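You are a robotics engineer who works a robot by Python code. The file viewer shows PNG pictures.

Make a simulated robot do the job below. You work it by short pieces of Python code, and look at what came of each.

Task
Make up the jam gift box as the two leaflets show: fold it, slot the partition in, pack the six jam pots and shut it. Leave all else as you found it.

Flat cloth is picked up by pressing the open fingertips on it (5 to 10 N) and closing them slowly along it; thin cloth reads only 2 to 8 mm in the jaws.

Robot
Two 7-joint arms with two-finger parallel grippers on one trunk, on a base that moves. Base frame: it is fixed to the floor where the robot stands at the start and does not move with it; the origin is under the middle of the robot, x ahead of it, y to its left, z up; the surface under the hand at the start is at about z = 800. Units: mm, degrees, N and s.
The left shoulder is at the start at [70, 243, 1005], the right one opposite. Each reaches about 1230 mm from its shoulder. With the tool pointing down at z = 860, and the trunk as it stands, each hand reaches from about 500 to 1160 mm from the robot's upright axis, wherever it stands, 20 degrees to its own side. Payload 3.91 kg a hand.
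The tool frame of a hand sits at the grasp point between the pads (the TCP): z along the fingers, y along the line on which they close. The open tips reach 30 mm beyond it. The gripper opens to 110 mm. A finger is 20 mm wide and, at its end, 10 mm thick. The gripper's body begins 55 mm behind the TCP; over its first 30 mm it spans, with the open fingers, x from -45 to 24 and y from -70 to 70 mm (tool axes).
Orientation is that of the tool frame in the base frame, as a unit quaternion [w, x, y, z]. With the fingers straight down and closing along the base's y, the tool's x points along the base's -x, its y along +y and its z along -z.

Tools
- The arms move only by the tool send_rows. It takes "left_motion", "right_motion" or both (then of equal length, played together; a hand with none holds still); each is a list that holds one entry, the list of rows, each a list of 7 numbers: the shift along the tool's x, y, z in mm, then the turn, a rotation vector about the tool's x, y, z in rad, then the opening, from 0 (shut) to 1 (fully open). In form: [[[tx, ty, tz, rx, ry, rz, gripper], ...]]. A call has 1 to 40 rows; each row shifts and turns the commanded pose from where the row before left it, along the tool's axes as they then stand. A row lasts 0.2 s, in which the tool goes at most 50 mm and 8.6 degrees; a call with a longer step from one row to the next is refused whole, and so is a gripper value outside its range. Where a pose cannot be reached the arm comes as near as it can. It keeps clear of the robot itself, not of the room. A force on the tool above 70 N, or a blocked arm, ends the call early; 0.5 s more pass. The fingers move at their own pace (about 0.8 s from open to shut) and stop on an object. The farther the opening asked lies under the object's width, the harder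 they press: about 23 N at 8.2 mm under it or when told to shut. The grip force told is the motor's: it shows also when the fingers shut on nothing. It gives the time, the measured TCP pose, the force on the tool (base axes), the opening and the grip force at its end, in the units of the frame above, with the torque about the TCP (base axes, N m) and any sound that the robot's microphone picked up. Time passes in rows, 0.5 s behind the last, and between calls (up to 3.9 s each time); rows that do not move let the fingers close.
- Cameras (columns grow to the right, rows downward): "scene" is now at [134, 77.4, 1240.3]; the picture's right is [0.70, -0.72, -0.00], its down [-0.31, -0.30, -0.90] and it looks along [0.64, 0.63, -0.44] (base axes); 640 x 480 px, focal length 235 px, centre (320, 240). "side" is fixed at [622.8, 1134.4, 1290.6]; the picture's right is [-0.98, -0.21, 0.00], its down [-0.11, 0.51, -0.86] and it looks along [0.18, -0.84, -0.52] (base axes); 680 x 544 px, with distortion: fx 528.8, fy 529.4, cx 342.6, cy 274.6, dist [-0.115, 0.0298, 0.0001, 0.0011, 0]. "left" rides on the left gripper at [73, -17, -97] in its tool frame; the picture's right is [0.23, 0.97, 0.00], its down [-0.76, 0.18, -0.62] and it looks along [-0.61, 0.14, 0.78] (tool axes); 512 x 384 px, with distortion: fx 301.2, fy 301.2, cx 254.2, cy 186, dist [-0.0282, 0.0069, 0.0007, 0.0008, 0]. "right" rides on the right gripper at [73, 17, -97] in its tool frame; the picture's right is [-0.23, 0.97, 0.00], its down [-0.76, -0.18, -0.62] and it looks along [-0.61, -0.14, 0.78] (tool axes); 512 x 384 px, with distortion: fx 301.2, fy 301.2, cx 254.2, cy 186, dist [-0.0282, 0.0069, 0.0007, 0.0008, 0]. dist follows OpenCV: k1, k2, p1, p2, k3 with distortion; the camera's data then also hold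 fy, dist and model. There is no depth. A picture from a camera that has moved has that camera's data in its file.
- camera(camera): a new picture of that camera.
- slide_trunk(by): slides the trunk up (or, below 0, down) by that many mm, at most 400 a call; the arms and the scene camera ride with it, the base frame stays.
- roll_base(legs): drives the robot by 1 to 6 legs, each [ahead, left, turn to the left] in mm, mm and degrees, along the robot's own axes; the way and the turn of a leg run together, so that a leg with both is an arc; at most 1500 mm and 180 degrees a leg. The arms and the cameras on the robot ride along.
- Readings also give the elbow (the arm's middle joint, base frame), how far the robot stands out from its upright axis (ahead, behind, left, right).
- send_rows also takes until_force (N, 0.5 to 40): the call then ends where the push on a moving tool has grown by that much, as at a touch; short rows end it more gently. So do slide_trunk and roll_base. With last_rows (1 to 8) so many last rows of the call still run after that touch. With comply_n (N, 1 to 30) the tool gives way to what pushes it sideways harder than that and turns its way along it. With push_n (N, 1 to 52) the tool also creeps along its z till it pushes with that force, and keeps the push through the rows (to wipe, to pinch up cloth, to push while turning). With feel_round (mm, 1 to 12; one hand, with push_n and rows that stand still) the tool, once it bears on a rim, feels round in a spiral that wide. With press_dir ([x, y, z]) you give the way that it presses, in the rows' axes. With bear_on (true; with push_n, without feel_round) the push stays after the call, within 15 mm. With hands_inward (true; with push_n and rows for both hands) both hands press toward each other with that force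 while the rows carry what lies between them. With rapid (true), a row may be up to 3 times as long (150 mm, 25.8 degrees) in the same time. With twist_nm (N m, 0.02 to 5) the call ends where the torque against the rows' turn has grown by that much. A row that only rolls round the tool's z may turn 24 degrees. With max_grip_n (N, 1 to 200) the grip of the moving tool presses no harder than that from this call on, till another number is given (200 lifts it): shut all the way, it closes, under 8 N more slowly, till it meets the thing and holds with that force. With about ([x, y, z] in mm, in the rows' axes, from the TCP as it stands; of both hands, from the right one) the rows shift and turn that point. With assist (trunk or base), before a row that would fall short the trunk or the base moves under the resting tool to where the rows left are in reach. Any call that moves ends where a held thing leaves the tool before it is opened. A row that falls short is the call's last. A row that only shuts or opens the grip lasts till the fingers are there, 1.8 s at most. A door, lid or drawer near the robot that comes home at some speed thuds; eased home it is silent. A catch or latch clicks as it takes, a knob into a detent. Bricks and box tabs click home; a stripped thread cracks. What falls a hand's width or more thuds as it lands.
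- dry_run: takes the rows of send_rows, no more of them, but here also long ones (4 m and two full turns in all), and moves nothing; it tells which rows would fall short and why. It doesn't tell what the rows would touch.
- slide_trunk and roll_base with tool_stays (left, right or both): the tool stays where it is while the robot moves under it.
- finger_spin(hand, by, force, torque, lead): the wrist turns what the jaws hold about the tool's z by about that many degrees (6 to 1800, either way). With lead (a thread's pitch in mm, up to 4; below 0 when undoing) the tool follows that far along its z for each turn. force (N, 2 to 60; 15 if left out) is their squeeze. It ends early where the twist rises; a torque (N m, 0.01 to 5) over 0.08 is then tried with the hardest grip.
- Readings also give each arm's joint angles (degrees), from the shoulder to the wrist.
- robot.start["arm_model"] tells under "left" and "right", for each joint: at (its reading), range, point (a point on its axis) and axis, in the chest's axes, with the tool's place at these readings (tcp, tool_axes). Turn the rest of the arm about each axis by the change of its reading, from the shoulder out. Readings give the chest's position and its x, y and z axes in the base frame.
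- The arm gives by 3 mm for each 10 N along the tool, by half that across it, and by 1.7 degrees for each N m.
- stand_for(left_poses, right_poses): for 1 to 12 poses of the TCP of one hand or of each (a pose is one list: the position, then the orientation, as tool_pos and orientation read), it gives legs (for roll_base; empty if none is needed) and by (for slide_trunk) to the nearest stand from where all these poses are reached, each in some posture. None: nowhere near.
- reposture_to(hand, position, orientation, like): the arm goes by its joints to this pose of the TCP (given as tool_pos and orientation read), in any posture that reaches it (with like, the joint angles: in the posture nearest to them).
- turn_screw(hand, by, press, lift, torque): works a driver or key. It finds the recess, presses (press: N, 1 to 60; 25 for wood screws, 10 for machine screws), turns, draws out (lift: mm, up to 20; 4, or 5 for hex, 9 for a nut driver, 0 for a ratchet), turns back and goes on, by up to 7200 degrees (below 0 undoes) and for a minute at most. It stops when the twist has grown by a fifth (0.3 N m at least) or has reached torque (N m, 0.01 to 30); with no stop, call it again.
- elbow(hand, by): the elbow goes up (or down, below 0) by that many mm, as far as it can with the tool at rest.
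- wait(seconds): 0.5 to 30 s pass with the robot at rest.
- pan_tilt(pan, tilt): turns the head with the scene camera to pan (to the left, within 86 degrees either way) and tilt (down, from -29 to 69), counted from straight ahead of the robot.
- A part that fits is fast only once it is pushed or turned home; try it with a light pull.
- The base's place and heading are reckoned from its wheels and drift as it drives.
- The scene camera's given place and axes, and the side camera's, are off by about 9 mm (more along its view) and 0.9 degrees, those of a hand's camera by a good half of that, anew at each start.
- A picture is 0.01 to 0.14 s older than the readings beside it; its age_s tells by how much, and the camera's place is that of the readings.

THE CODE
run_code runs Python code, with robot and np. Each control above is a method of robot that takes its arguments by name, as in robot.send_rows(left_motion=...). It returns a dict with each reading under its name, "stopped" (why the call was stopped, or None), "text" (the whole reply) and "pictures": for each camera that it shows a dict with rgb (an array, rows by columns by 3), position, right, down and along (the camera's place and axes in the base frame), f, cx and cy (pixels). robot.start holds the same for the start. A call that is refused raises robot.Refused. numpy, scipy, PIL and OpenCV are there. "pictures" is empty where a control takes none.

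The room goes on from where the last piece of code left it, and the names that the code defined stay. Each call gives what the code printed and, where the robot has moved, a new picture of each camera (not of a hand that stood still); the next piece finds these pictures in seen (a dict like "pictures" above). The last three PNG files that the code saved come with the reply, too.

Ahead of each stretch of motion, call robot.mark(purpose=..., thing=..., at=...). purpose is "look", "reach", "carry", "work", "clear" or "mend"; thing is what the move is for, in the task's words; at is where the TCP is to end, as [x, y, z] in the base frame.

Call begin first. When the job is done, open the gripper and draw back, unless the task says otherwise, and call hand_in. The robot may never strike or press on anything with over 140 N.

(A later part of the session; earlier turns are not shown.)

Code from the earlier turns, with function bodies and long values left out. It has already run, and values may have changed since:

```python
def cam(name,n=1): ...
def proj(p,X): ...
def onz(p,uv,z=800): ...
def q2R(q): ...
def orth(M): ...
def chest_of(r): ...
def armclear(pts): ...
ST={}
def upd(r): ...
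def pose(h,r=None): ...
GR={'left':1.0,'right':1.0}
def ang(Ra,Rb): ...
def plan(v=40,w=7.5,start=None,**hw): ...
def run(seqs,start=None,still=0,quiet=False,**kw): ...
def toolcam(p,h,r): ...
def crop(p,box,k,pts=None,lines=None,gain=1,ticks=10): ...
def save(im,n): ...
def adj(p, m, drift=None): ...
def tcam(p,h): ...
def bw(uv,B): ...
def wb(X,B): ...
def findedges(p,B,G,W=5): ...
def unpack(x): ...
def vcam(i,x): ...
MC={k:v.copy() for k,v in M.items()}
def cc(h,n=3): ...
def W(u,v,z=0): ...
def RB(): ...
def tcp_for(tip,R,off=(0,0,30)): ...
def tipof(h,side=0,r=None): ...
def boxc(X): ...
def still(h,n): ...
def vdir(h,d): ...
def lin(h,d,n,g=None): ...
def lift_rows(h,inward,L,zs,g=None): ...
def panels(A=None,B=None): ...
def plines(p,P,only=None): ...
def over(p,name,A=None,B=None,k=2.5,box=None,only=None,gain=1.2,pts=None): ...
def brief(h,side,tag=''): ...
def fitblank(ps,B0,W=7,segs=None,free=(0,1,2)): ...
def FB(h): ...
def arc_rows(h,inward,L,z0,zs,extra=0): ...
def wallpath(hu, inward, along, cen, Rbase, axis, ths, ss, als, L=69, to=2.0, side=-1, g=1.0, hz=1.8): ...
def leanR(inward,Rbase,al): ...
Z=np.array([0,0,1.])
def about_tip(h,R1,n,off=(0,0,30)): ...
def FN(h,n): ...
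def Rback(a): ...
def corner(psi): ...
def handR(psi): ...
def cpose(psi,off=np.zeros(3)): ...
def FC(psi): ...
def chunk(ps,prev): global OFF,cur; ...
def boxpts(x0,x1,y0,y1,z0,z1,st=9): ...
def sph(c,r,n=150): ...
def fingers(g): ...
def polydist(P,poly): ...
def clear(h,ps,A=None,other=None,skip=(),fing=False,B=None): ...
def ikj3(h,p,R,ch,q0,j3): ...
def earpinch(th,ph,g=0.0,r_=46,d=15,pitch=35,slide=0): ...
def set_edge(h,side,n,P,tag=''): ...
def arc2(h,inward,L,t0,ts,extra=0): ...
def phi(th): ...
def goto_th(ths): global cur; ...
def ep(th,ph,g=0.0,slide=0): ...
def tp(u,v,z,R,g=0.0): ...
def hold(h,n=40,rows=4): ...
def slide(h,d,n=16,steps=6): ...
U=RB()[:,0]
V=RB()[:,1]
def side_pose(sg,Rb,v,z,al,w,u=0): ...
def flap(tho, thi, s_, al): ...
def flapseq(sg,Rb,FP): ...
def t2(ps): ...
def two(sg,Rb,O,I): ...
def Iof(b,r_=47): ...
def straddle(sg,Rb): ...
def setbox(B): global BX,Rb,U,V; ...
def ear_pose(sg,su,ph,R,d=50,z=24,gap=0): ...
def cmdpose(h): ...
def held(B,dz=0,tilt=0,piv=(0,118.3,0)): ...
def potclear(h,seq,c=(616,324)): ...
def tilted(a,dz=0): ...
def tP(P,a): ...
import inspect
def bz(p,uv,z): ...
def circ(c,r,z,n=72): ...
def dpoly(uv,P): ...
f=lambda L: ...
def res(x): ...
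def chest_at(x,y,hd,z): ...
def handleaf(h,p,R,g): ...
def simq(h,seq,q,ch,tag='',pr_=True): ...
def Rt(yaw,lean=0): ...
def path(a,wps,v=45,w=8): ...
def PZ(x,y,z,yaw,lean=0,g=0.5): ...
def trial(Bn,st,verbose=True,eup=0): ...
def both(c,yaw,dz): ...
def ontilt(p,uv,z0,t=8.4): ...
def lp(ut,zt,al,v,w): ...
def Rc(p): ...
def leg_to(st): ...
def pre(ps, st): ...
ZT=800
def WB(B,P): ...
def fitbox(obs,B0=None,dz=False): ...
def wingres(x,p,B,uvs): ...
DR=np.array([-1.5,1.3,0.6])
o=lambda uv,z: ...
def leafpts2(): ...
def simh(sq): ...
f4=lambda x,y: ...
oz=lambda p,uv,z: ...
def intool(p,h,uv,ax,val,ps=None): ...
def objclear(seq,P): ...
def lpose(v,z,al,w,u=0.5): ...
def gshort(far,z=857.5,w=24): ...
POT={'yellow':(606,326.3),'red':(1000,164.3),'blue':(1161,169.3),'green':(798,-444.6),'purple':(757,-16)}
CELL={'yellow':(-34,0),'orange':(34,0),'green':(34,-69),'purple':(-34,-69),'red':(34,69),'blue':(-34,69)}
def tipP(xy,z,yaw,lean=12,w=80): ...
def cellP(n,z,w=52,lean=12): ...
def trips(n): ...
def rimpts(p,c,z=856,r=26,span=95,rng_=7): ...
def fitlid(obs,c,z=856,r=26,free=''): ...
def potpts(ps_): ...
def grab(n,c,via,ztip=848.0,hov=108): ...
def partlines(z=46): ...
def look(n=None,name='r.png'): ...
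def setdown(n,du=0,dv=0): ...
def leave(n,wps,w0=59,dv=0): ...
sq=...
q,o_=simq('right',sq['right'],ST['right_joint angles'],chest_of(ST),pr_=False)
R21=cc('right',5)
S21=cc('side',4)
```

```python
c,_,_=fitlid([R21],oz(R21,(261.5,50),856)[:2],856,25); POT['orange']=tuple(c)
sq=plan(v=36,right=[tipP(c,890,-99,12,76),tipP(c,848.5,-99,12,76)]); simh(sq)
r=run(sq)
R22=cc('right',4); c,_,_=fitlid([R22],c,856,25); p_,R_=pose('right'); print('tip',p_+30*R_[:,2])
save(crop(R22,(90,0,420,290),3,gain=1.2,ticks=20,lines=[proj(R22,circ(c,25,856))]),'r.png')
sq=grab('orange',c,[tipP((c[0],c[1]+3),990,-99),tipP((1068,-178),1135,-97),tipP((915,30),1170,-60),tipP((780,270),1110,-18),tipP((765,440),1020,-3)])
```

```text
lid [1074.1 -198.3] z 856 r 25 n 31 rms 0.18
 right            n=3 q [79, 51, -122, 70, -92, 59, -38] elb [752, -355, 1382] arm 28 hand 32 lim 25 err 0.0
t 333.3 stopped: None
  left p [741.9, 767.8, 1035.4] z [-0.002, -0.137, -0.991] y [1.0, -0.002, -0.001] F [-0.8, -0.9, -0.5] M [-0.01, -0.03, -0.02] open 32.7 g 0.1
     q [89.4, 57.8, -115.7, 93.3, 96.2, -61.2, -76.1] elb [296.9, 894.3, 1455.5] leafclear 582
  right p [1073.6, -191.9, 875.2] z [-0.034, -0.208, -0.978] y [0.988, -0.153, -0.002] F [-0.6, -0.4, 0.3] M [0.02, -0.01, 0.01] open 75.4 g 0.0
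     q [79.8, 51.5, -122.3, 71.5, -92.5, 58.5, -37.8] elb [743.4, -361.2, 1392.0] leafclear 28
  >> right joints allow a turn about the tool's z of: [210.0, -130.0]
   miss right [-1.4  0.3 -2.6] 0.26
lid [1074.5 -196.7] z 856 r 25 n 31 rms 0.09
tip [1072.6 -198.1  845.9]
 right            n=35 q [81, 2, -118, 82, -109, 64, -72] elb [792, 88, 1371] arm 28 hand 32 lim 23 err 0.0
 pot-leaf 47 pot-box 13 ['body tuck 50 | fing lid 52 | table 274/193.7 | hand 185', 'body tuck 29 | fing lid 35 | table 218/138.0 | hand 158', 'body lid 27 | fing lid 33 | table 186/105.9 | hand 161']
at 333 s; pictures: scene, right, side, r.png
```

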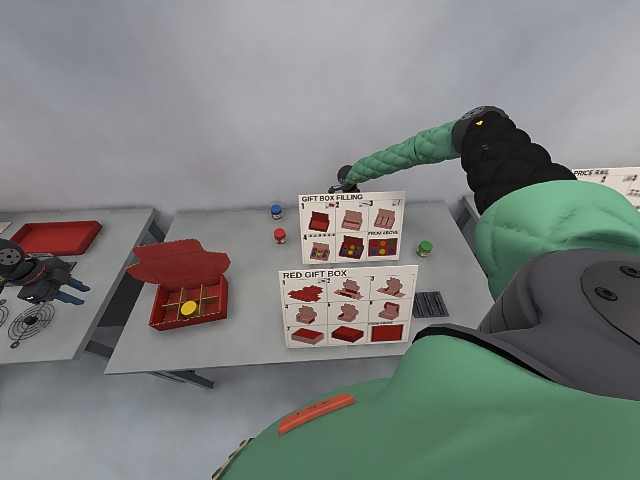

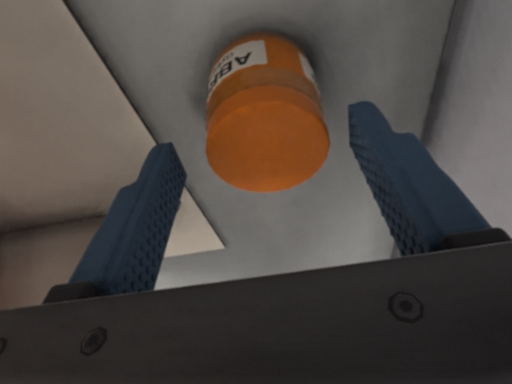

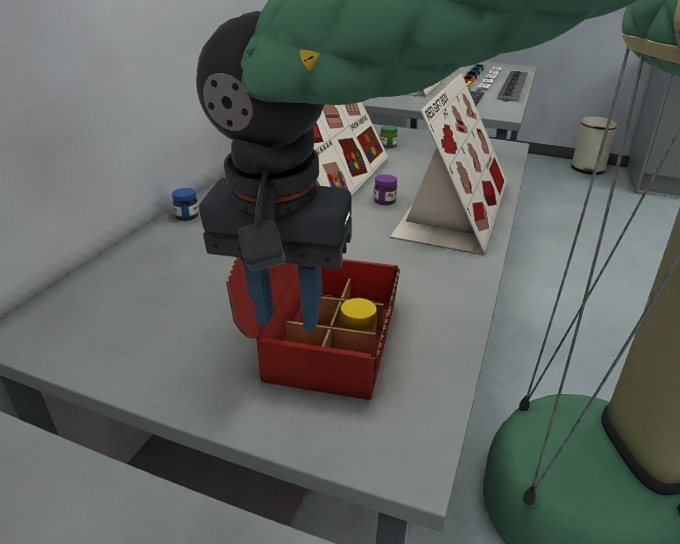

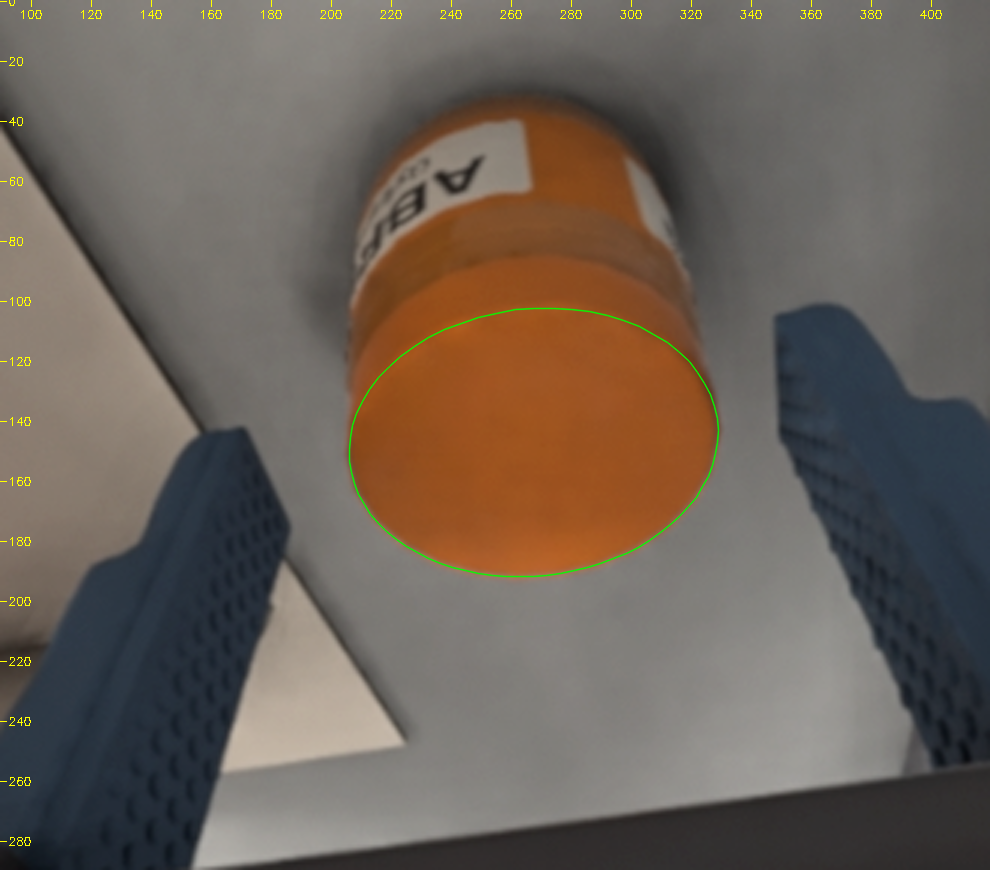

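```python
robot.mark(purpose='carry',thing='orange jam pot',at=[float(x) for x in cellP('orange',50)[0]])
r=run(sq)
R23=look('orange')
```

```text
t 341.5 stopped: None
  left p [741.1, 767.6, 1034.4] z [-0.0, -0.135, -0.991] y [1.0, -0.001, 0.0] F [-0.3, 0.0, -0.1] M [-0.02, -0.01, 0.0] open 32.7 g 0.0
     q [88.9, 57.6, -115.3, 93.4, 95.7, -61.3, -75.5] elb [291.1, 889.5, 1458.0] leafclear 584
  right p [782.5, 523.7, 939.5] z [0.213, 0.002, -0.977] y [0.004, 1.0, 0.002] F [-0.2, 0.2, -1.5] M [-0.01, -0.01, -0.01] open 51.3 g 23.0
     q [81.0, 3.7, -117.3, 83.6, -110.7, 64.4, -71.3] elb [788.4, 80.2, 1376.3] leafclear 187
  >> right joints allow a turn about the tool's z of: [280.0, -100.0]
   miss right [3.6 3.4 2.2] 0.45
tip [ 37.8   3.4 110.2]
at 342 s; pictures: scene, right, side, r.png
```

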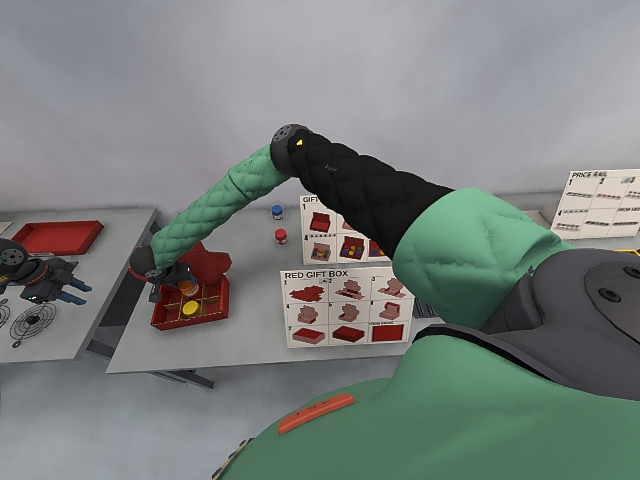

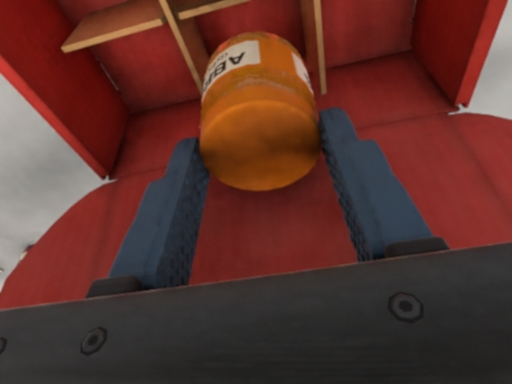

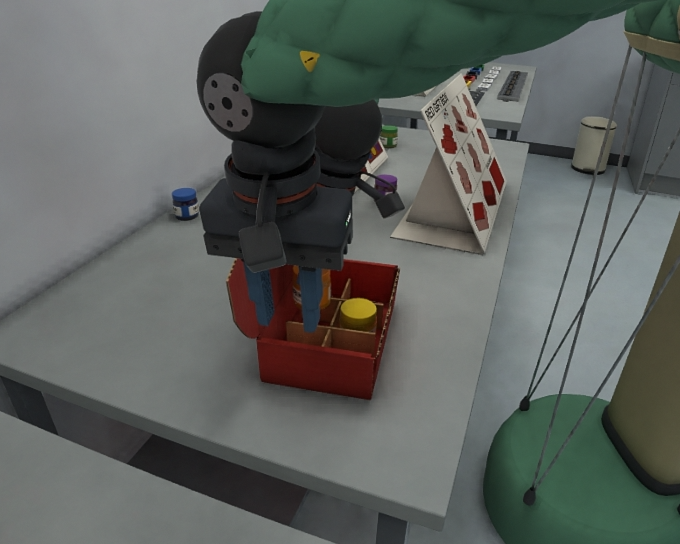

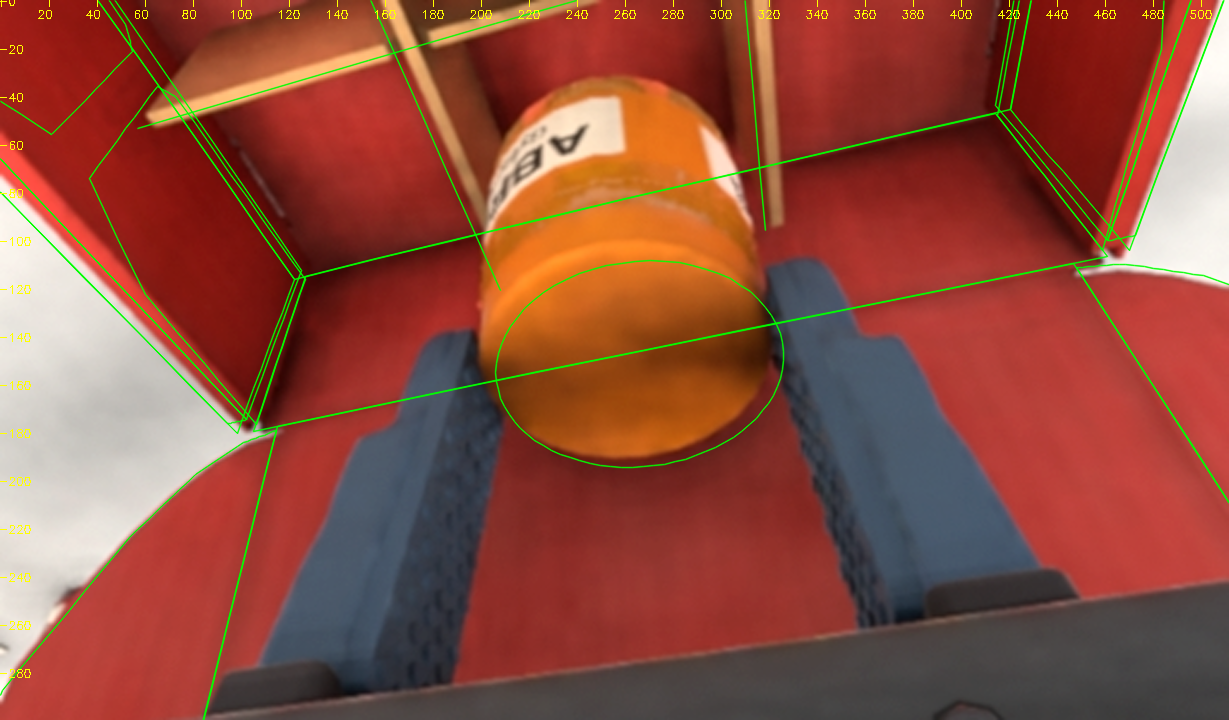

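```python
rr=robot.camera(camera='right'); print([k for k in rr if k!='pictures'][:12], rr.get('right_tool_pos'), ST['right_tool_pos'])
def settle():
    rr=robot.camera(camera='right')
    if 'right_tool_pos' in rr: upd(rr)
settle()
print([bz(R23,uv,46) for uv in [(62.5,49.5),(167,0),(199,86),(317,0),(323.3,93),(170,19),(245,0)]],[bz(R23,uv,3) for uv in [(128,116),(413,50)]])
p_,R_=pose('right'); t=p_+30*R_[:,2]; c,_,_=fitlid([R23],t[:2],t[2]+8,25); print(boxc(t),c-t[:2])
```

```text
['stopped', 'text', 'taken'] None [782.5, 523.7, 939.5]
[array([ -0.2, -94.8,  46. ]), array([ -8. , -30.7,  46. ]), array([ 39.9, -32.8,  46. ]), array([10. , 39.8, 46. ]), array([64.4, 39.7, 46. ]), array([  0.4, -33. ,  46. ]), array([ 1.4,  5.6, 46. ])] [array([  75. , -111.5,    3. ]), array([ 75.9, 111.3,   3. ])]
lid [785.1 522.4] z 918.2 r 25 n 31 rms 1.28
[ 37.8   3.4 110.2] [-3.7 -1.4]
at 342 s; pictures: none, as the robot has not moved
```

```python
MOUNT={}
for h in('left','right'):
    p0=np.array(robot.start[h+'_tool_pos']); R0_=q2R(robot.start[h+'_orientation']); pc_=robot.start['pictures'][h]
    MOUNT[h]=(R0_.T@(np.array(pc_['position'])-p0),R0_.T@Rc(pc_).T); print(h,np.round(MOUNT[h][0],2).tolist())
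def camtool(h,p=None):
    p=p or robot.camera(camera=h)['pictures'][h]; R=Rc(p).T@MOUNT[h][1].T; return np.array(p['position'])-R@MOUNT[h][0],R
for h in('left','right'):
    a,b=camtool(h); print(h,a,pose(h)[0],round(ang(b,pose(h)[1]),2),'seen',camtool(h,seen[h])[0] if h in seen else None)
```

```text
left [72.44, -16.45, -96.75]
right [75.13, 15.74, -96.07]
left [ 741.2  768.3 1036.2] [ 741.1  767.6 1034.4] 0.36 seen [ 741.2  768.3 1036.2]
right [783.7 522.9 939.9] [782.5 523.7 939.5] 0.29 seen [783.7 522.9 939.9]
at 342 s; pictures: none, as the robot has not moved
```

```python
def inhand(p,far,lr):
    # lid centre (box coords) from the pixel of its far rim and of its left and right rims
    p_,R_=pose('right'); z=(p_+30*R_[:,2])[2]+8-ZT
    a=bz(p,far,z); b=(bz(p,lr[0],z)+bz(p,lr[1],z))/2; return np.array([a[0]-25,b[1]])
def setdown2(d):
    p_,R_=pose('right'); t=p_+30*R_[:,2]; d=U*d[0]+V*d[1]+Z*(ZT+56.5-t[2])
    sq={'right':[(p_+d*np.array([min(1,3*e),min(1,3*e),e]),R_,0.0) for e in (.1,.34,.64,.88,1)]}
    r=run(sq,quiet=True); print(r['stopped'],r['right_ft_force'])
    r=upd(robot.send_rows(right_motion=[lin('right',[0,0,-12],5,0)],until_force=2.5)); p_,R_=pose('right')
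    print('down: tip',boxc(p_+30*R_[:,2]),'F',r['right_ft_force'],(r['stopped'] or '')[:30],r.get('heard'))
c=inhand(R23,(256,190.5),[(199.5,150),(320,143)]); print(c)
setdown2(np.array([35,3.5])-c)
R24=look()
sq=leave('orange',[tipP((765,400),990,-2),tipP((750,240),1075,-4),tipP((752,-20),1115,-9),tipP((770,-370),1085,-9),tipP(POT['green'],910,-9,12,80),tipP(POT['green'],848.5,-9,12,80)])
```

```text
[33.2  2.2]
None [0.3, -0.1, -2.7]
down: tip [38.7  1.3 52. ] F [-0.1, -0.2, -1.1] stopped in row 4 (right hand): None
tip [38.7  1.3 52. ]
 right            n=34 q [96, 91, -146, 101, -119, 33, -124] elb [469, -590, 1447] arm 131 hand 61 lim 1 err 0.0
['body lid 21 | fing lid 26 | table 153/73.1 | hand 160', 'body tuck 30 | fing lid 35 | table 207/127.2 | hand 166', 'body tuck 46 | fing lid 51 | table 250/170.0 | hand 230', 'body tuck 76 | fing lid 64 | table 293/212.9 | hand 303']
at 344 s; pictures: scene, right, side, r.png
```

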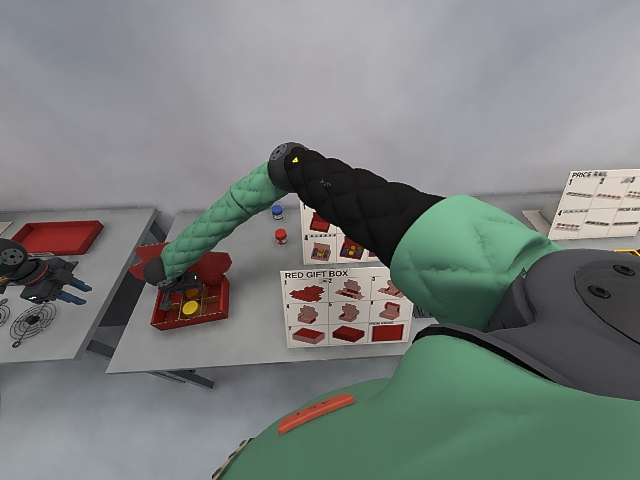

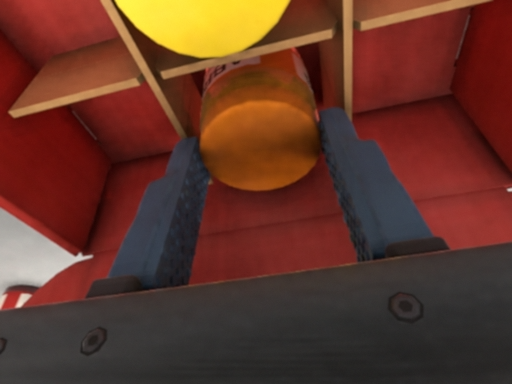

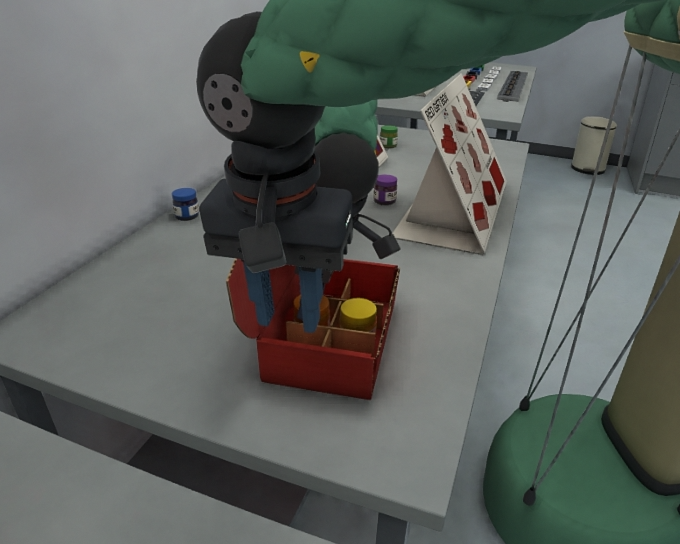

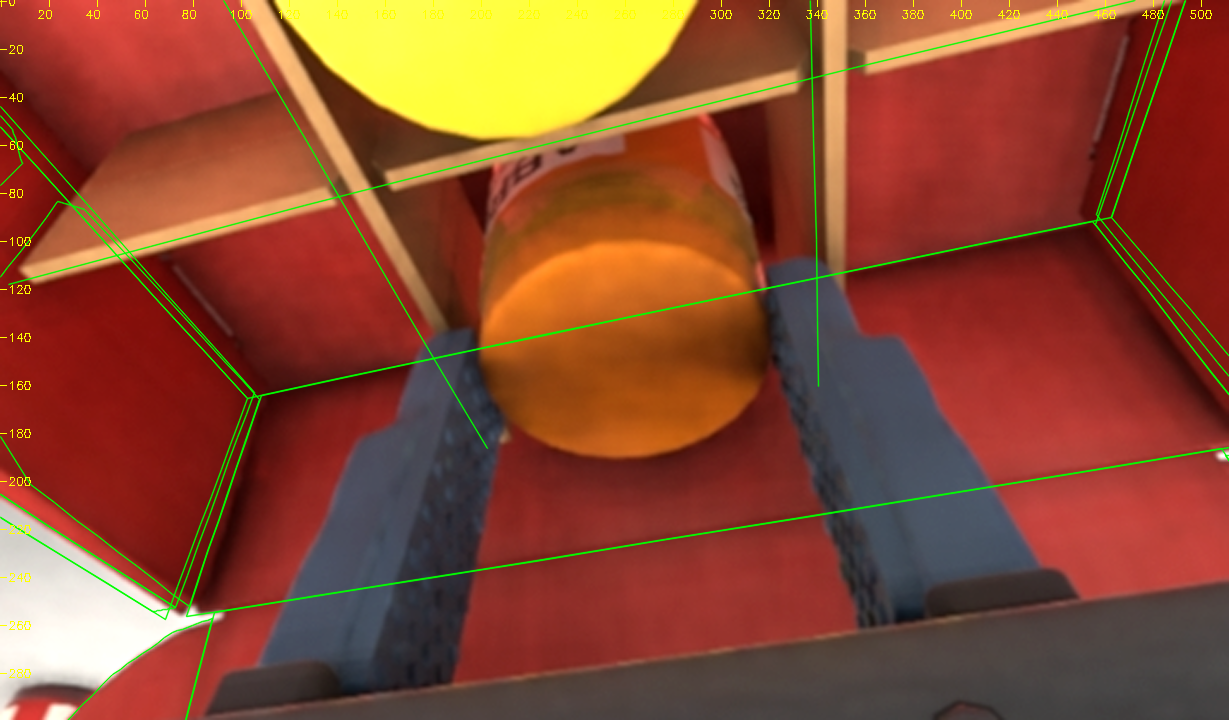

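```python
def atpot(n):
    global Rp
    Rp=cc('right',4); p_,R_=pose('right'); t=p_+30*R_[:,2]; c,_,_=fitlid([Rp],POT[n],856,25); print('tip',t)
    save(crop(Rp,(90,0,420,290),3,gain=1.2,ticks=20,lines=[proj(Rp,circ(c,25,856))]),'r.png'); return c
robot.mark(purpose='reach',thing='green jam pot',at=[float(x) for x in sq['right'][-1][0]])
r=run(sq); c=atpot('green')
CELL['green']=(35,-68); CELL['purple']=(-33,-68)
sq=grab('green',c,[tipP((c[0]-4,c[1]+4),980,-9),tipP((772,-350),1130,-9),tipP((760,-20),1160,-8),tipP((752,240),1100,-3),tipP((768,400),1020,0)])
```

```text
t 352.2 stopped: None
  left p [740.7, 767.2, 1035.9] z [-0.002, -0.137, -0.991] y [1.0, -0.002, -0.001] F [0.8, -0.3, -0.9] M [0.01, -0.01, 0.02] open 32.7 g 0.1
     q [88.7, 57.2, -115.7, 92.2, 96.5, -60.8, -76.6] elb [296.9, 890.3, 1456.3] leafclear 583
  right p [794.9, -441.3, 877.0] z [0.199, -0.031, -0.979] y [0.152, 0.988, -0.001] F [-0.3, 0.1, -0.7] M [-0.01, 0.01, -0.01] open 79.6 g 0.0
     q [91.5, 90.4, -142.0, 101.4, -118.9, 33.0, -123.6] elb [468.6, -596.0, 1449.9] leafclear 132
  >> right joints allow a turn about the tool's z of: [290.0, -40.0]
   miss right [ 3.1  2.3 -0.8] 0.44
lid [ 802.2 -446.4] z 856 r 25 n 25 rms 0.18
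tip [ 800.9 -442.2  847.6]
 right            n=35 q [78, 11, -114, 89, -116, 67, -72] elb [801, 10, 1349] arm 128 hand 60 lim 5 err 0.0
 pot-leaf 50 pot-box 12 ['body tuck 55 | fing lid 52 | table 283/202.6 | hand 246', 'body tuck 28 | fing lid 34 | table 219/138.9 | hand 222', 'body lid 26 | fing lid 32 | table 186/105.9 | hand 229']
at 352 s; pictures: scene, right, side, r.png
```

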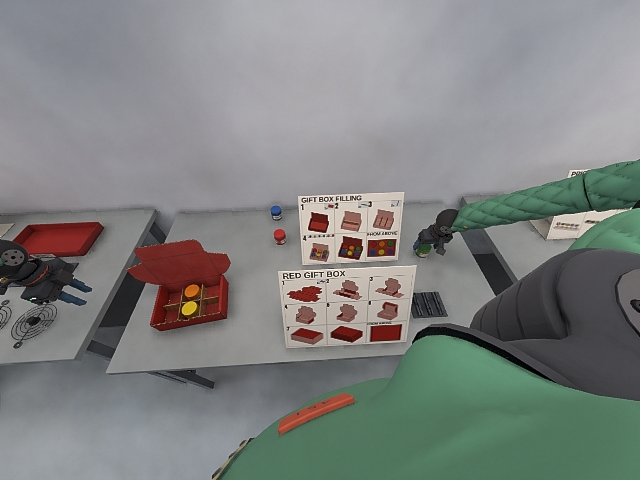

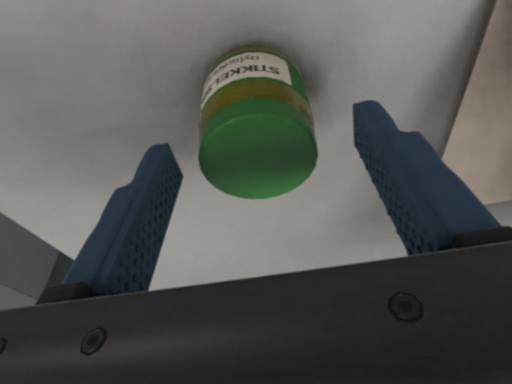

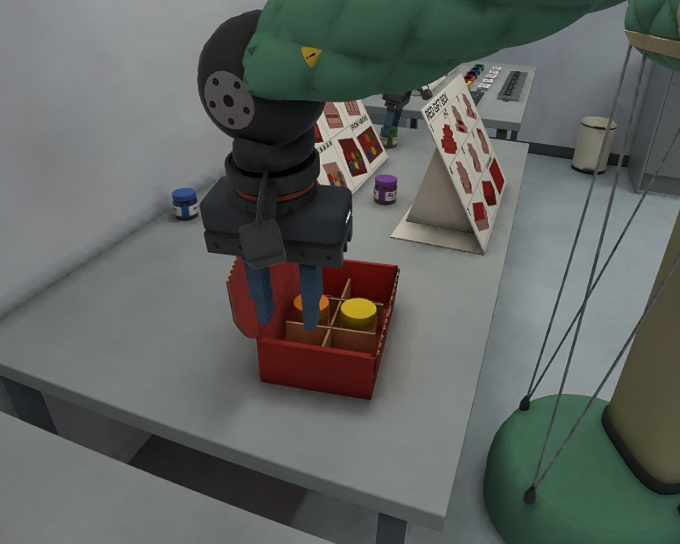

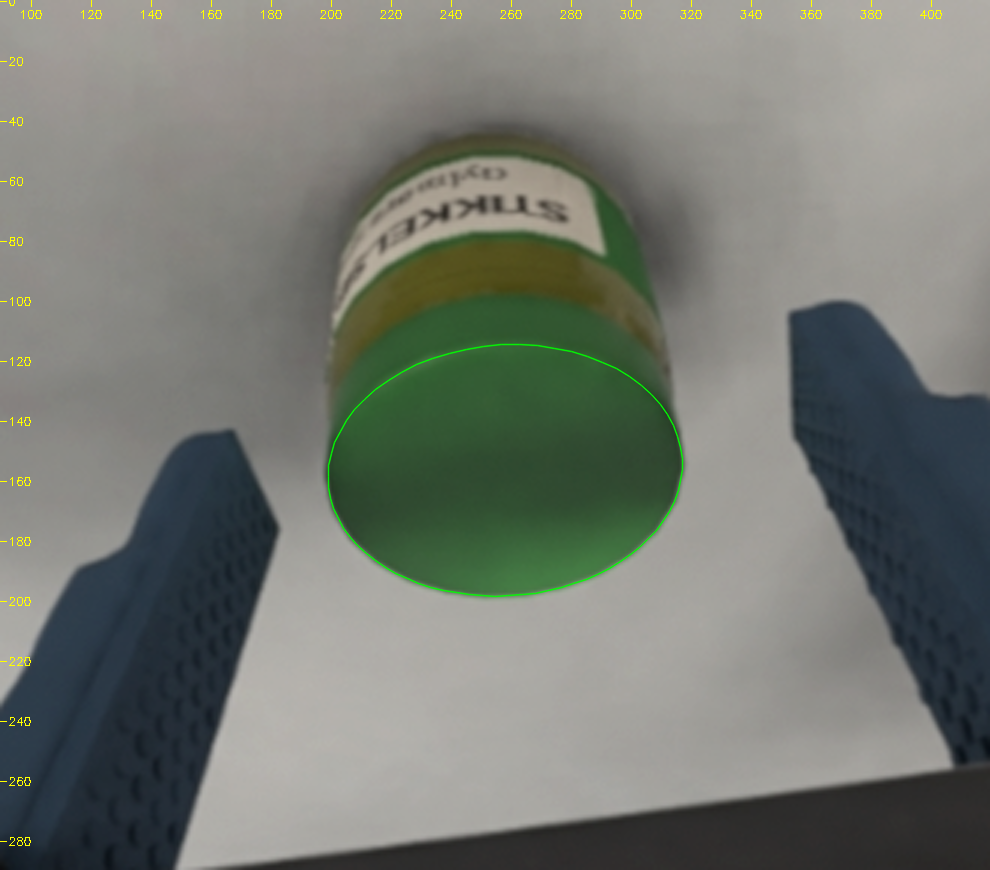

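```python
NOM={'right':(np.array([73,17,-97.]),orth(np.array([[-0.227,0.974,0],[-0.76,-0.177,-0.625],[-0.609,-0.142,0.781]]).T)),'left':(np.array([73,-17,-97.]),orth(np.array([[0.227,0.974,0],[-0.76,0.177,-0.625],[-0.609,0.142,0.781]]).T))}
print([round(ang(NOM[h][1],MOUNT[h][1]),2) for h in NOM])
def ct(h,n=4):
    p=cam(h,n); p_,R_=pose(h); p['position']=p_+R_@NOM[h][0]; p['right'],p['down'],p['along']=(R_@NOM[h][1]).T; return adj(p,MC[h])
def atpot(n):
    global Rp
    Rp=ct('right',4); p_,R_=pose('right'); t=p_+30*R_[:,2]; c,_,_=fitlid([Rp],POT[n],856,25); print('tip',t)
    save(crop(Rp,(90,0,420,290),3,gain=1.2,ticks=20,lines=[proj(Rp,circ(c,25,856))]),'r.png'); return c
def look(n=None,name='r.png',dv=4.3):
    p=ct('right',4); p_,R_=pose('right'); t=p_+30*R_[:,2]
    L=plines(p,panels(),None)+[proj(p,np.linspace(a,b,8)+V*dv) for a,b in partlines()]
    if n: L+=[proj(p,circ(t[:2],25,t[2]+8))]
    save(crop(p,(0,0,512,300),2.4,gain=1.3,ticks=20,lines=L),name); print('tip',boxc(t)); return p
c=atpot('green')
sq=grab('green',c,[tipP((c[0]-4,c[1]+4),980,-9),tipP((772,-350),1130,-9),tipP((760,-20),1160,-8),tipP((752,240),1100,-3),tipP((768,400),1020,0)])
robot.mark(purpose='carry',thing='green jam pot',at=[float(x) for x in cellP('green',50)[0]])
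r=run(sq); R25=look('green')
```

```text
[np.float64(0.29), np.float64(0.31)]
Traceback (most recent call last):
  File "code138", line 17, in fitlid
    s=least_squares(f_,[c[0],c[1]]+([z] if 'z' in free else [])+([r] if 'r' in free else []),loss='soft_l1',f_scale=.3); c,z,r=un(s.x)
  File "code138", line 16, in f_
    c_,z_,r_=un(x); return np.concatenate([np.hypot(*(onz(p,e,z_)[:,:2]-c_).T)-r_ for p,e in E])
                                                      ~~~^^^^^^^^
  File "code4", line 23, in onz
    v=ray(p,uv); t=(z-p['position'][2])/v[:,2]
  File "code4", line 19, in ray
    n=cv2.undistortPoints(np.array(uv,float).reshape(-1,1,2),K,d).reshape(-1,2)
      ~~~~~~~~~~~~~~~~~~~^^^^^^^^^^^^^^^^^^^^^^^^^^^^^^^^^^^^^^^^
cv2.error: OpenCV(4.12.0) /io/opencv/modules/calib3d/src/undistort.dispatch.cpp:347: error: (-215:Assertion failed) CV_IS_MAT(_src) && CV_IS_MAT(_dst) && (_src->rows == 1 || _src->cols == 1) && (_dst->rows == 1 || _dst->cols == 1) && _src->cols + _src->rows - 1 == _dst->rows + _dst->cols - 1 && (CV_MAT_TYPE(_src->type) == CV_32FC2 || CV_MAT_TYPE(_src->type) == CV_64FC2) && (CV_MAT_TYPE(_dst->type) == CV_32FC2 || CV_MAT_TYPE(_dst->type) == CV_64FC2) in function 'cvUndistortPointsInternal'
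at 352 s; pictures: none, as the robot has not moved
```

```python
exec(inspect.getsource(rimpts).replace('>20','>9'))
Rp=ct('right',4); print(oz(Rp,(258,158),856))
POT['green']=tuple(oz(Rp,(258,158),856)[:2])
c=atpot('green'); p_,R_=pose('right'); assert np.linalg.norm(c-(p_+30*R_[:,2])[:2])<5
sq=grab('green',c,[tipP((c[0]-4,c[1]+4),980,-9),tipP((772,-350),1130,-9),tipP((760,-20),1160,-8),tipP((752,240),1100,-3),tipP((768,400),1020,0)])
robot.mark(purpose='carry',thing='green jam pot',at=[float(x) for x in cellP('green',50)[0]])
r=run(sq); R25=look('green')
```

```text
[ 801.9 -443.7  856. ]
lid [ 804.8 -444.8] z 856 r 25 n 31 rms 0.12
tip [ 800.9 -442.2  847.6]
 right            n=35 q [78, 11, -115, 89, -116, 67, -72] elb [801, 10, 1350] arm 125 hand 57 lim 5 err 0.0
 pot-leaf 50 pot-box 12 ['body tuck 55 | fing lid 52 | table 283/202.5 | hand 246', 'body tuck 28 | fing lid 34 | table 219/138.9 | hand 222', 'body lid 26 | fing lid 32 | table 186/105.9 | hand 229']
t 360.9 stopped: None
  left p [740.9, 768.6, 1034.9] z [-0.0, -0.135, -0.991] y [1.0, -0.001, 0.0] F [-0.7, 0.2, -0.4] M [0.01, -0.02, 0.03] open 32.7 g 0.1
     q [89.4, 57.5, -116.0, 93.3, 96.0, -61.0, -75.7] elb [295.6, 893.0, 1455.9] leafclear 585
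  right p [780.9, 449.2, 937.8] z [0.209, 0.002, -0.978] y [0.002, 1.0, 0.002] F [1.0, -0.7, -3.4] M [-0.05, 0.02, -0.01] open 52.0 g 22.9
     q [72.4, 14.5, -106.3, 92.2, -121.9, 73.4, -74.2] elb [789.9, -22.9, 1304.4] leafclear 124
  >> right joints allow a turn about the tool's z of: [280.0, -100.0]
   miss right [ 0.9 -3.2  0.5] 0.25
tip [ 35.9 -71.1 108.5]
at 361 s; pictures: scene, right, side, r.png
```

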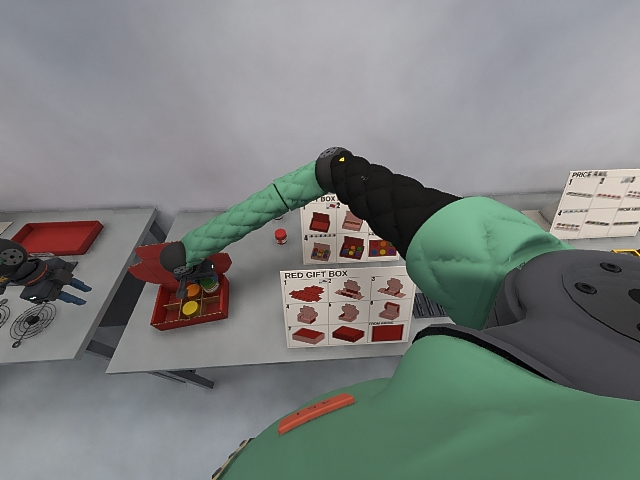

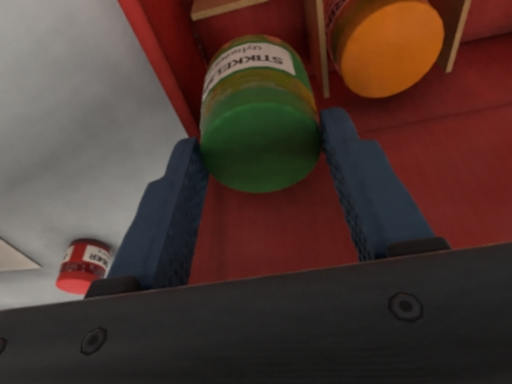

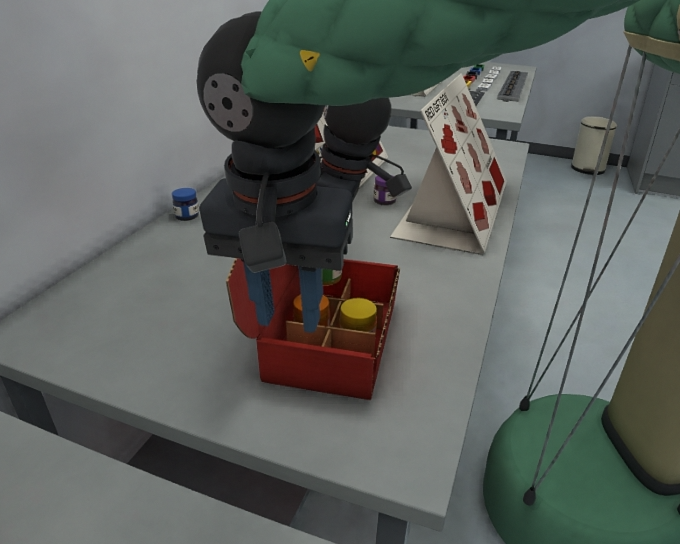

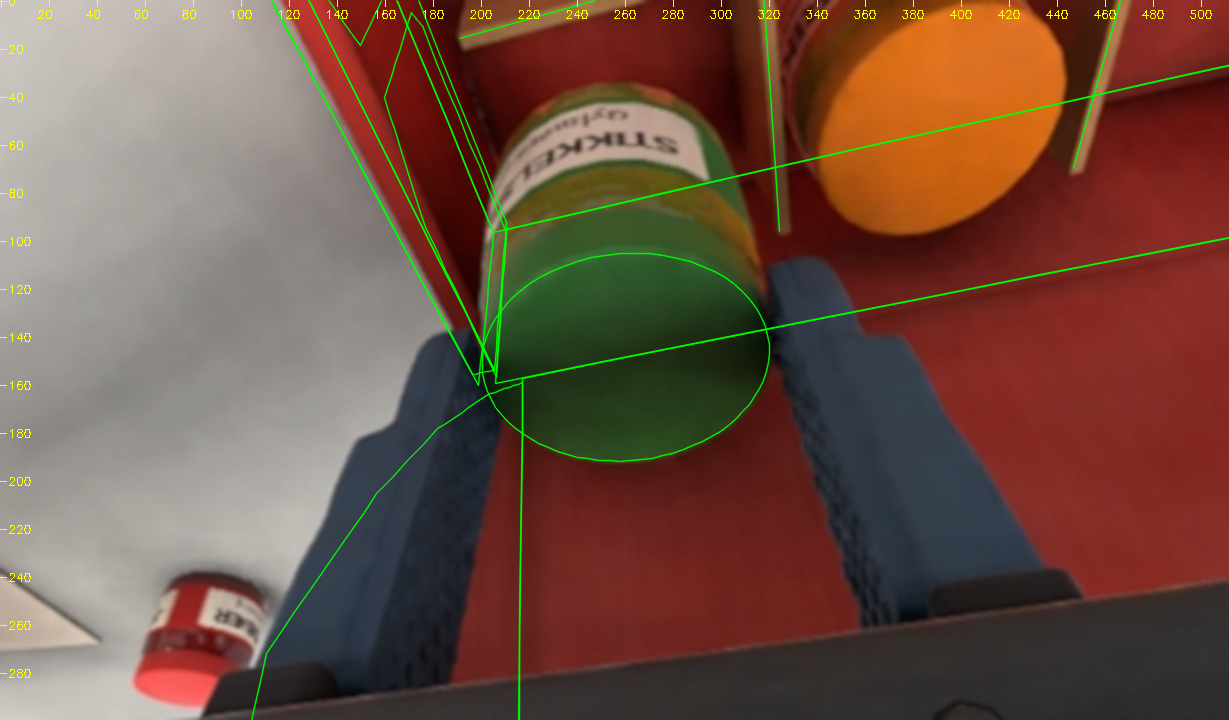

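```python
setdown2((-1,3.6))
R26=look()
sq=leave('green',[tipP((765,350),975,-15),tipP((780,190),1020,-60),tipP((775,40),1000,-97),tipP((759,-12),905,-99,12,76),tipP(POT['purple'],848.5,-99,12,76)],w0=58)
q,o_=simq('right',sq['right'],ST['right_joint angles'],chest_of(ST),pr_=False)
print([round(armclear(p)) for p in o_]); print([round(handleaf('right',*x)) for x in sq['right']])
```

```text
None [-0.4, 0.0, -1.4]
down: tip [ 33.9 -65.3  50.7] F [0.2, -1.2, -0.9] stopped in row 4 (right hand): None
tip [ 33.9 -65.3  50.7]
 right            n=24 q [58, 57, -101, 112, -123, 76, 2] elb [683, -405, 1299] arm 54 hand 26 lim 24 err 0.0
['body lid 25 | fing topR 5 | table 152/71.7 | hand 228', 'body tuck 33 | fing lid 38 | table 205/125.2 | hand 233', 'body tuck 52 | fing wingR 46 | table 246/166.1 | hand 293', 'body tuck 72 | fing wingR 37 | table 272/191.7 | hand 348']
[87, 88, 95, 101, 115, 131, 134, 132, 132, 134, 138, 141, 142, 141, 137, 135, 136, 136, 131, 102, 75, 60, 56, 54]
[218, 218, 218, 218, 218, 211, 177, 138, 108, 86, 70, 60, 52, 44, 41, 42, 45, 48, 51, 44, 36, 31, 28, 26]
at 364 s; pictures: scene, right, side, r.png
```

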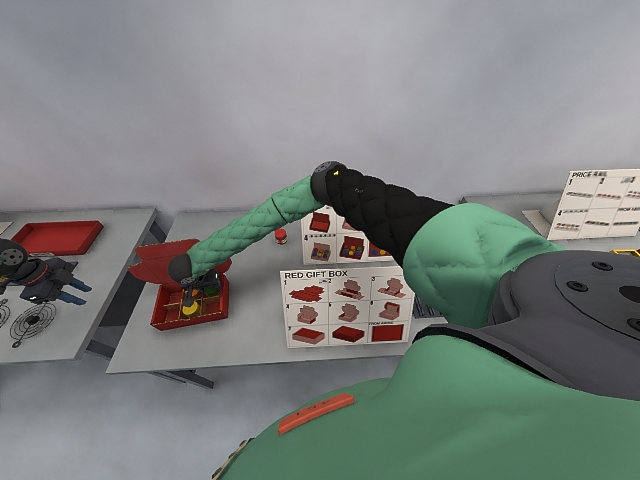

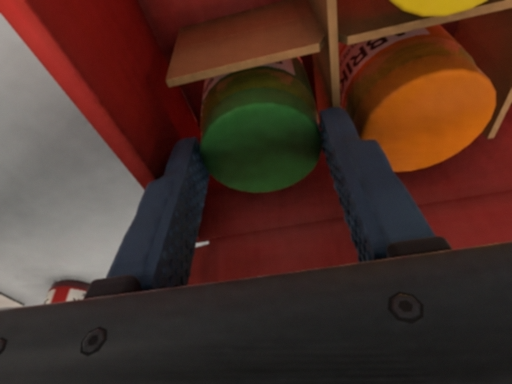

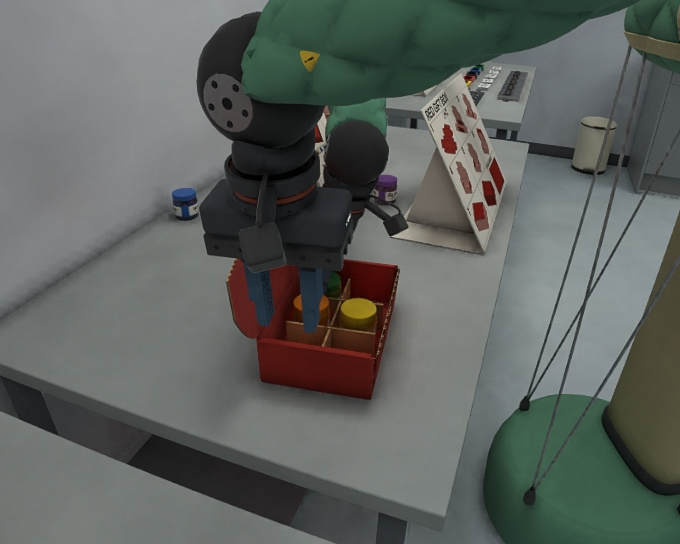

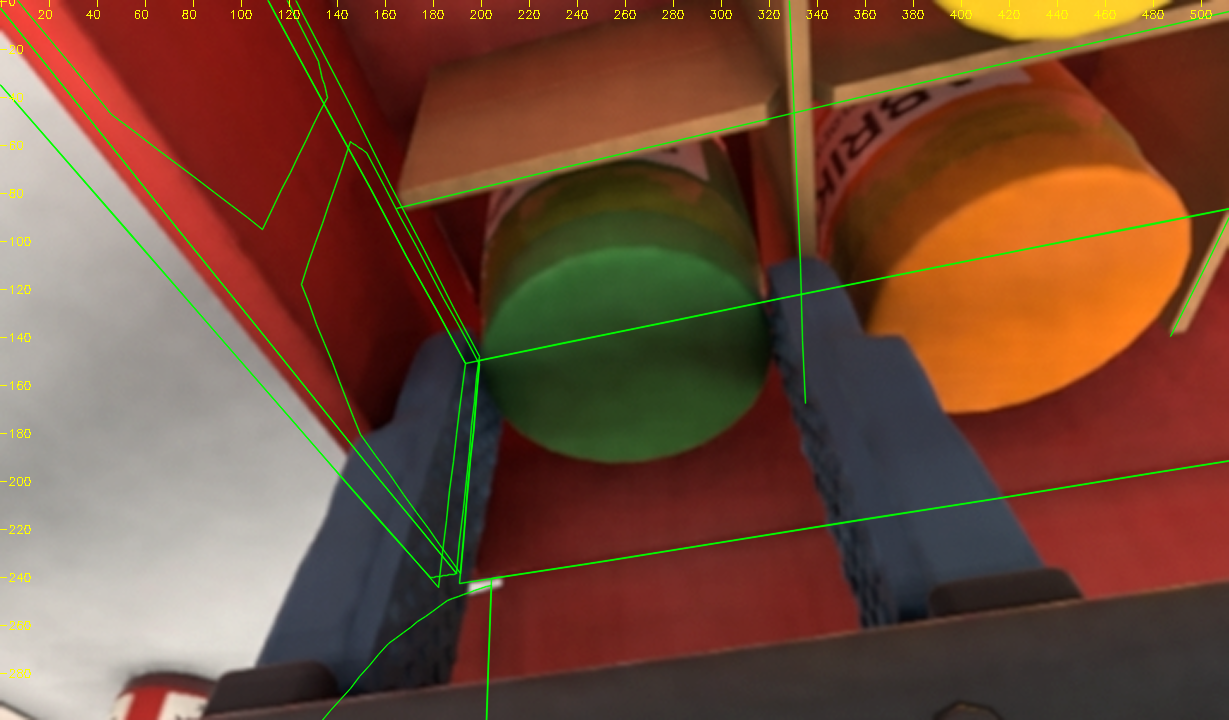

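```python
robot.mark(purpose='reach',thing='purple jam pot',at=[float(x) for x in sq['right'][-1][0]])
r=run(sq); c=atpot('purple')
CELL['purple']=(-33,-67)
sq=grab('purple',c,[tipP((764,-8),930,-99),tipP((778,60),1010,-96),tipP((782,190),1030,-60),tipP((745,350),990,-12)])
```

```text
t 370.1 stopped: None
  left p [740.9, 768.1, 1035.1] z [-0.0, -0.135, -0.991] y [1.0, -0.001, 0.0] F [0.3, 0.2, 0.9] M [0.02, -0.02, 0.01] open 32.7 g 0.0
     q [89.2, 57.5, -115.9, 92.8, 96.4, -61.0, -76.3] elb [293.3, 890.6, 1455.7] leafclear 583
  right p [759.5, -10.7, 878.3] z [-0.029, -0.205, -0.978] y [0.987, -0.158, 0.004] F [0.1, -0.5, -0.5] M [0.0, 0.01, -0.03] open 76.2 g 0.1
     q [58.7, 57.0, -100.6, 113.2, -123.0, 76.5, 2.7] elb [674.0, -410.8, 1301.6] leafclear 53
  >> right joints allow a turn about the tool's z of: [180.0, -180.0]
   miss right [ 1.5 -0.9  0.5] 0.25
lid [752.8 -15.6] z 856 r 25 n 31 rms 0.12
tip [758.6 -16.9 849. ]
 right            n=27 q [71, 12, -107, 96, -124, 76, -69] elb [788, -5, 1287] arm 49 hand 22 lim 24 err 0.0
 pot-leaf 50 pot-box 14 ['body tuck 82 | fing wingR 90 | table 256/175.7 | hand 263', 'body tuck 96 | fing topR 73 | table 218/137.6 | hand 222', 'body lid 94 | fing front 47 | table 186/105.9 | hand 231']
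at 370 s; pictures: scene, right, side, r.png
```

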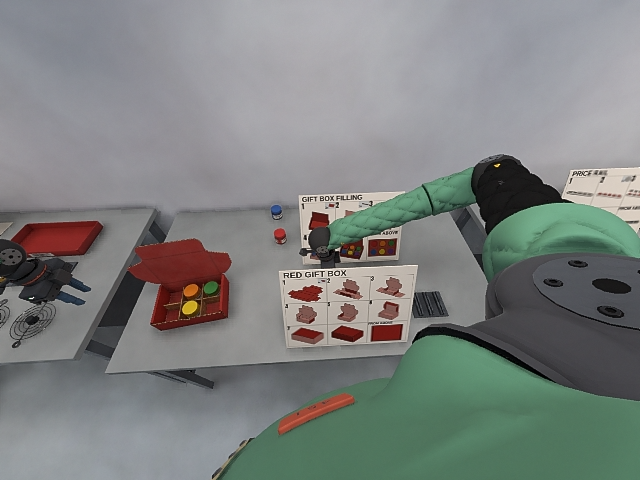

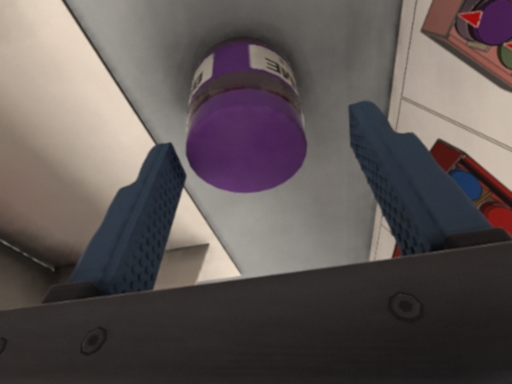

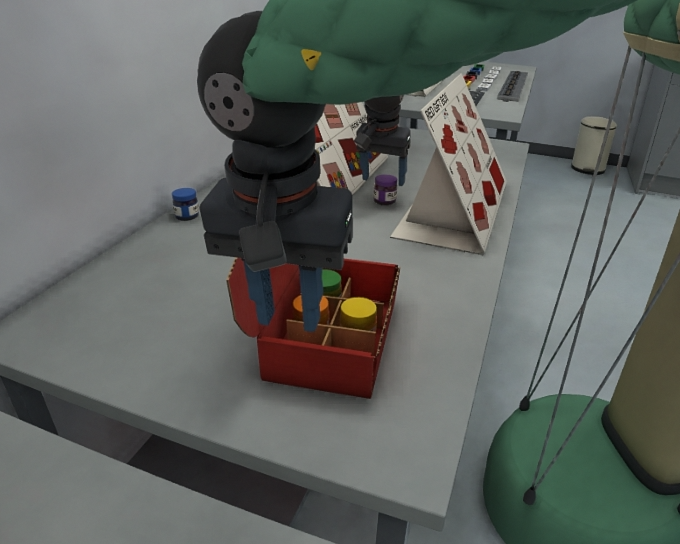

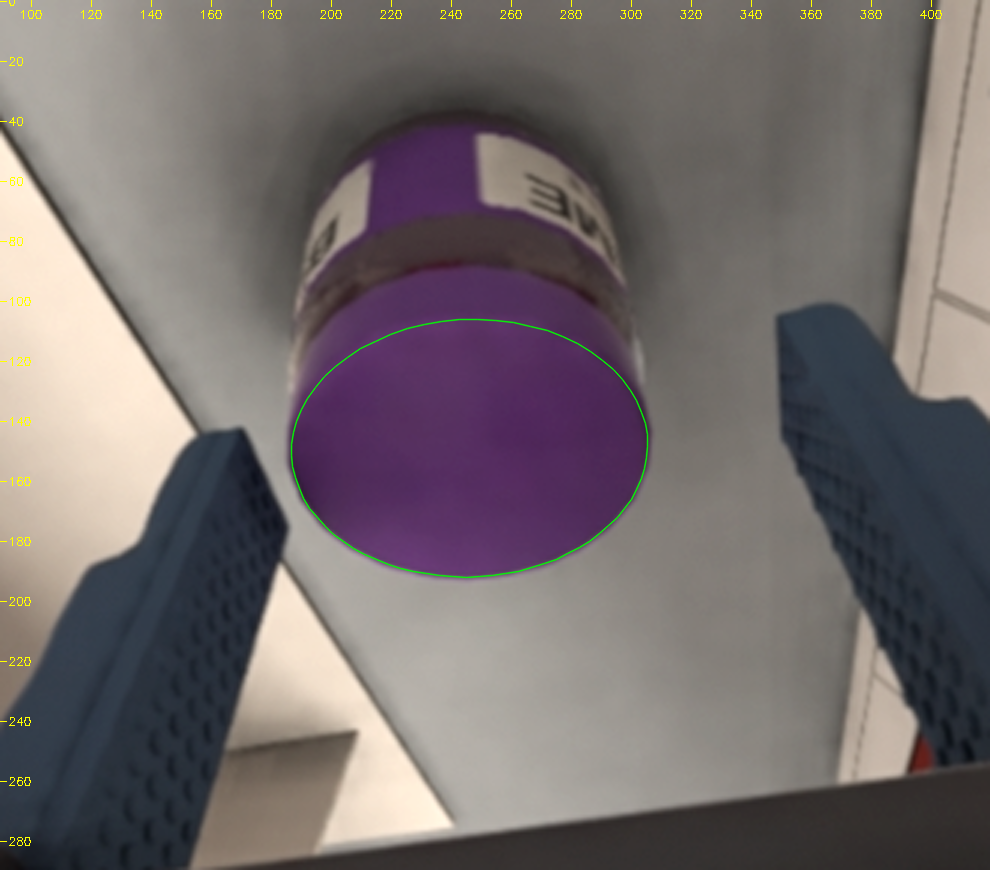

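```python
robot.mark(purpose='carry',thing='purple jam pot',at=[float(x) for x in cellP('purple',50)[0]])
r=run(sq); R27=look('purple')
```

```text
t 376.2 stopped: None
  left p [740.6, 769.0, 1034.8] z [-0.0, -0.138, -0.99] y [1.0, -0.001, 0.0] F [0.1, -0.1, -0.5] M [0.02, 0.0, 0.01] open 32.7 g 0.1
     q [89.4, 57.5, -116.0, 93.3, 96.1, -61.0, -75.7] elb [295.6, 890.7, 1455.9] leafclear 584
  right p [710.0, 454.5, 937.9] z [0.209, 0.005, -0.978] y [-0.006, 1.0, 0.003] F [-0.1, -0.5, -1.4] M [-0.01, 0.02, 0.02] open 52.3 g 22.7
     q [71.1, 13.1, -106.8, 98.1, -124.5, 76.7, -67.6] elb [784.3, -11.3, 1290.7] leafclear 104
  >> right joints allow a turn about the tool's z of: [270.0, -120.0]
   miss right [-2.   1.3  0.6] 0.33
tip [-34.9 -65.6 108.6]
at 376 s; pictures: scene, right, side, r.png
```

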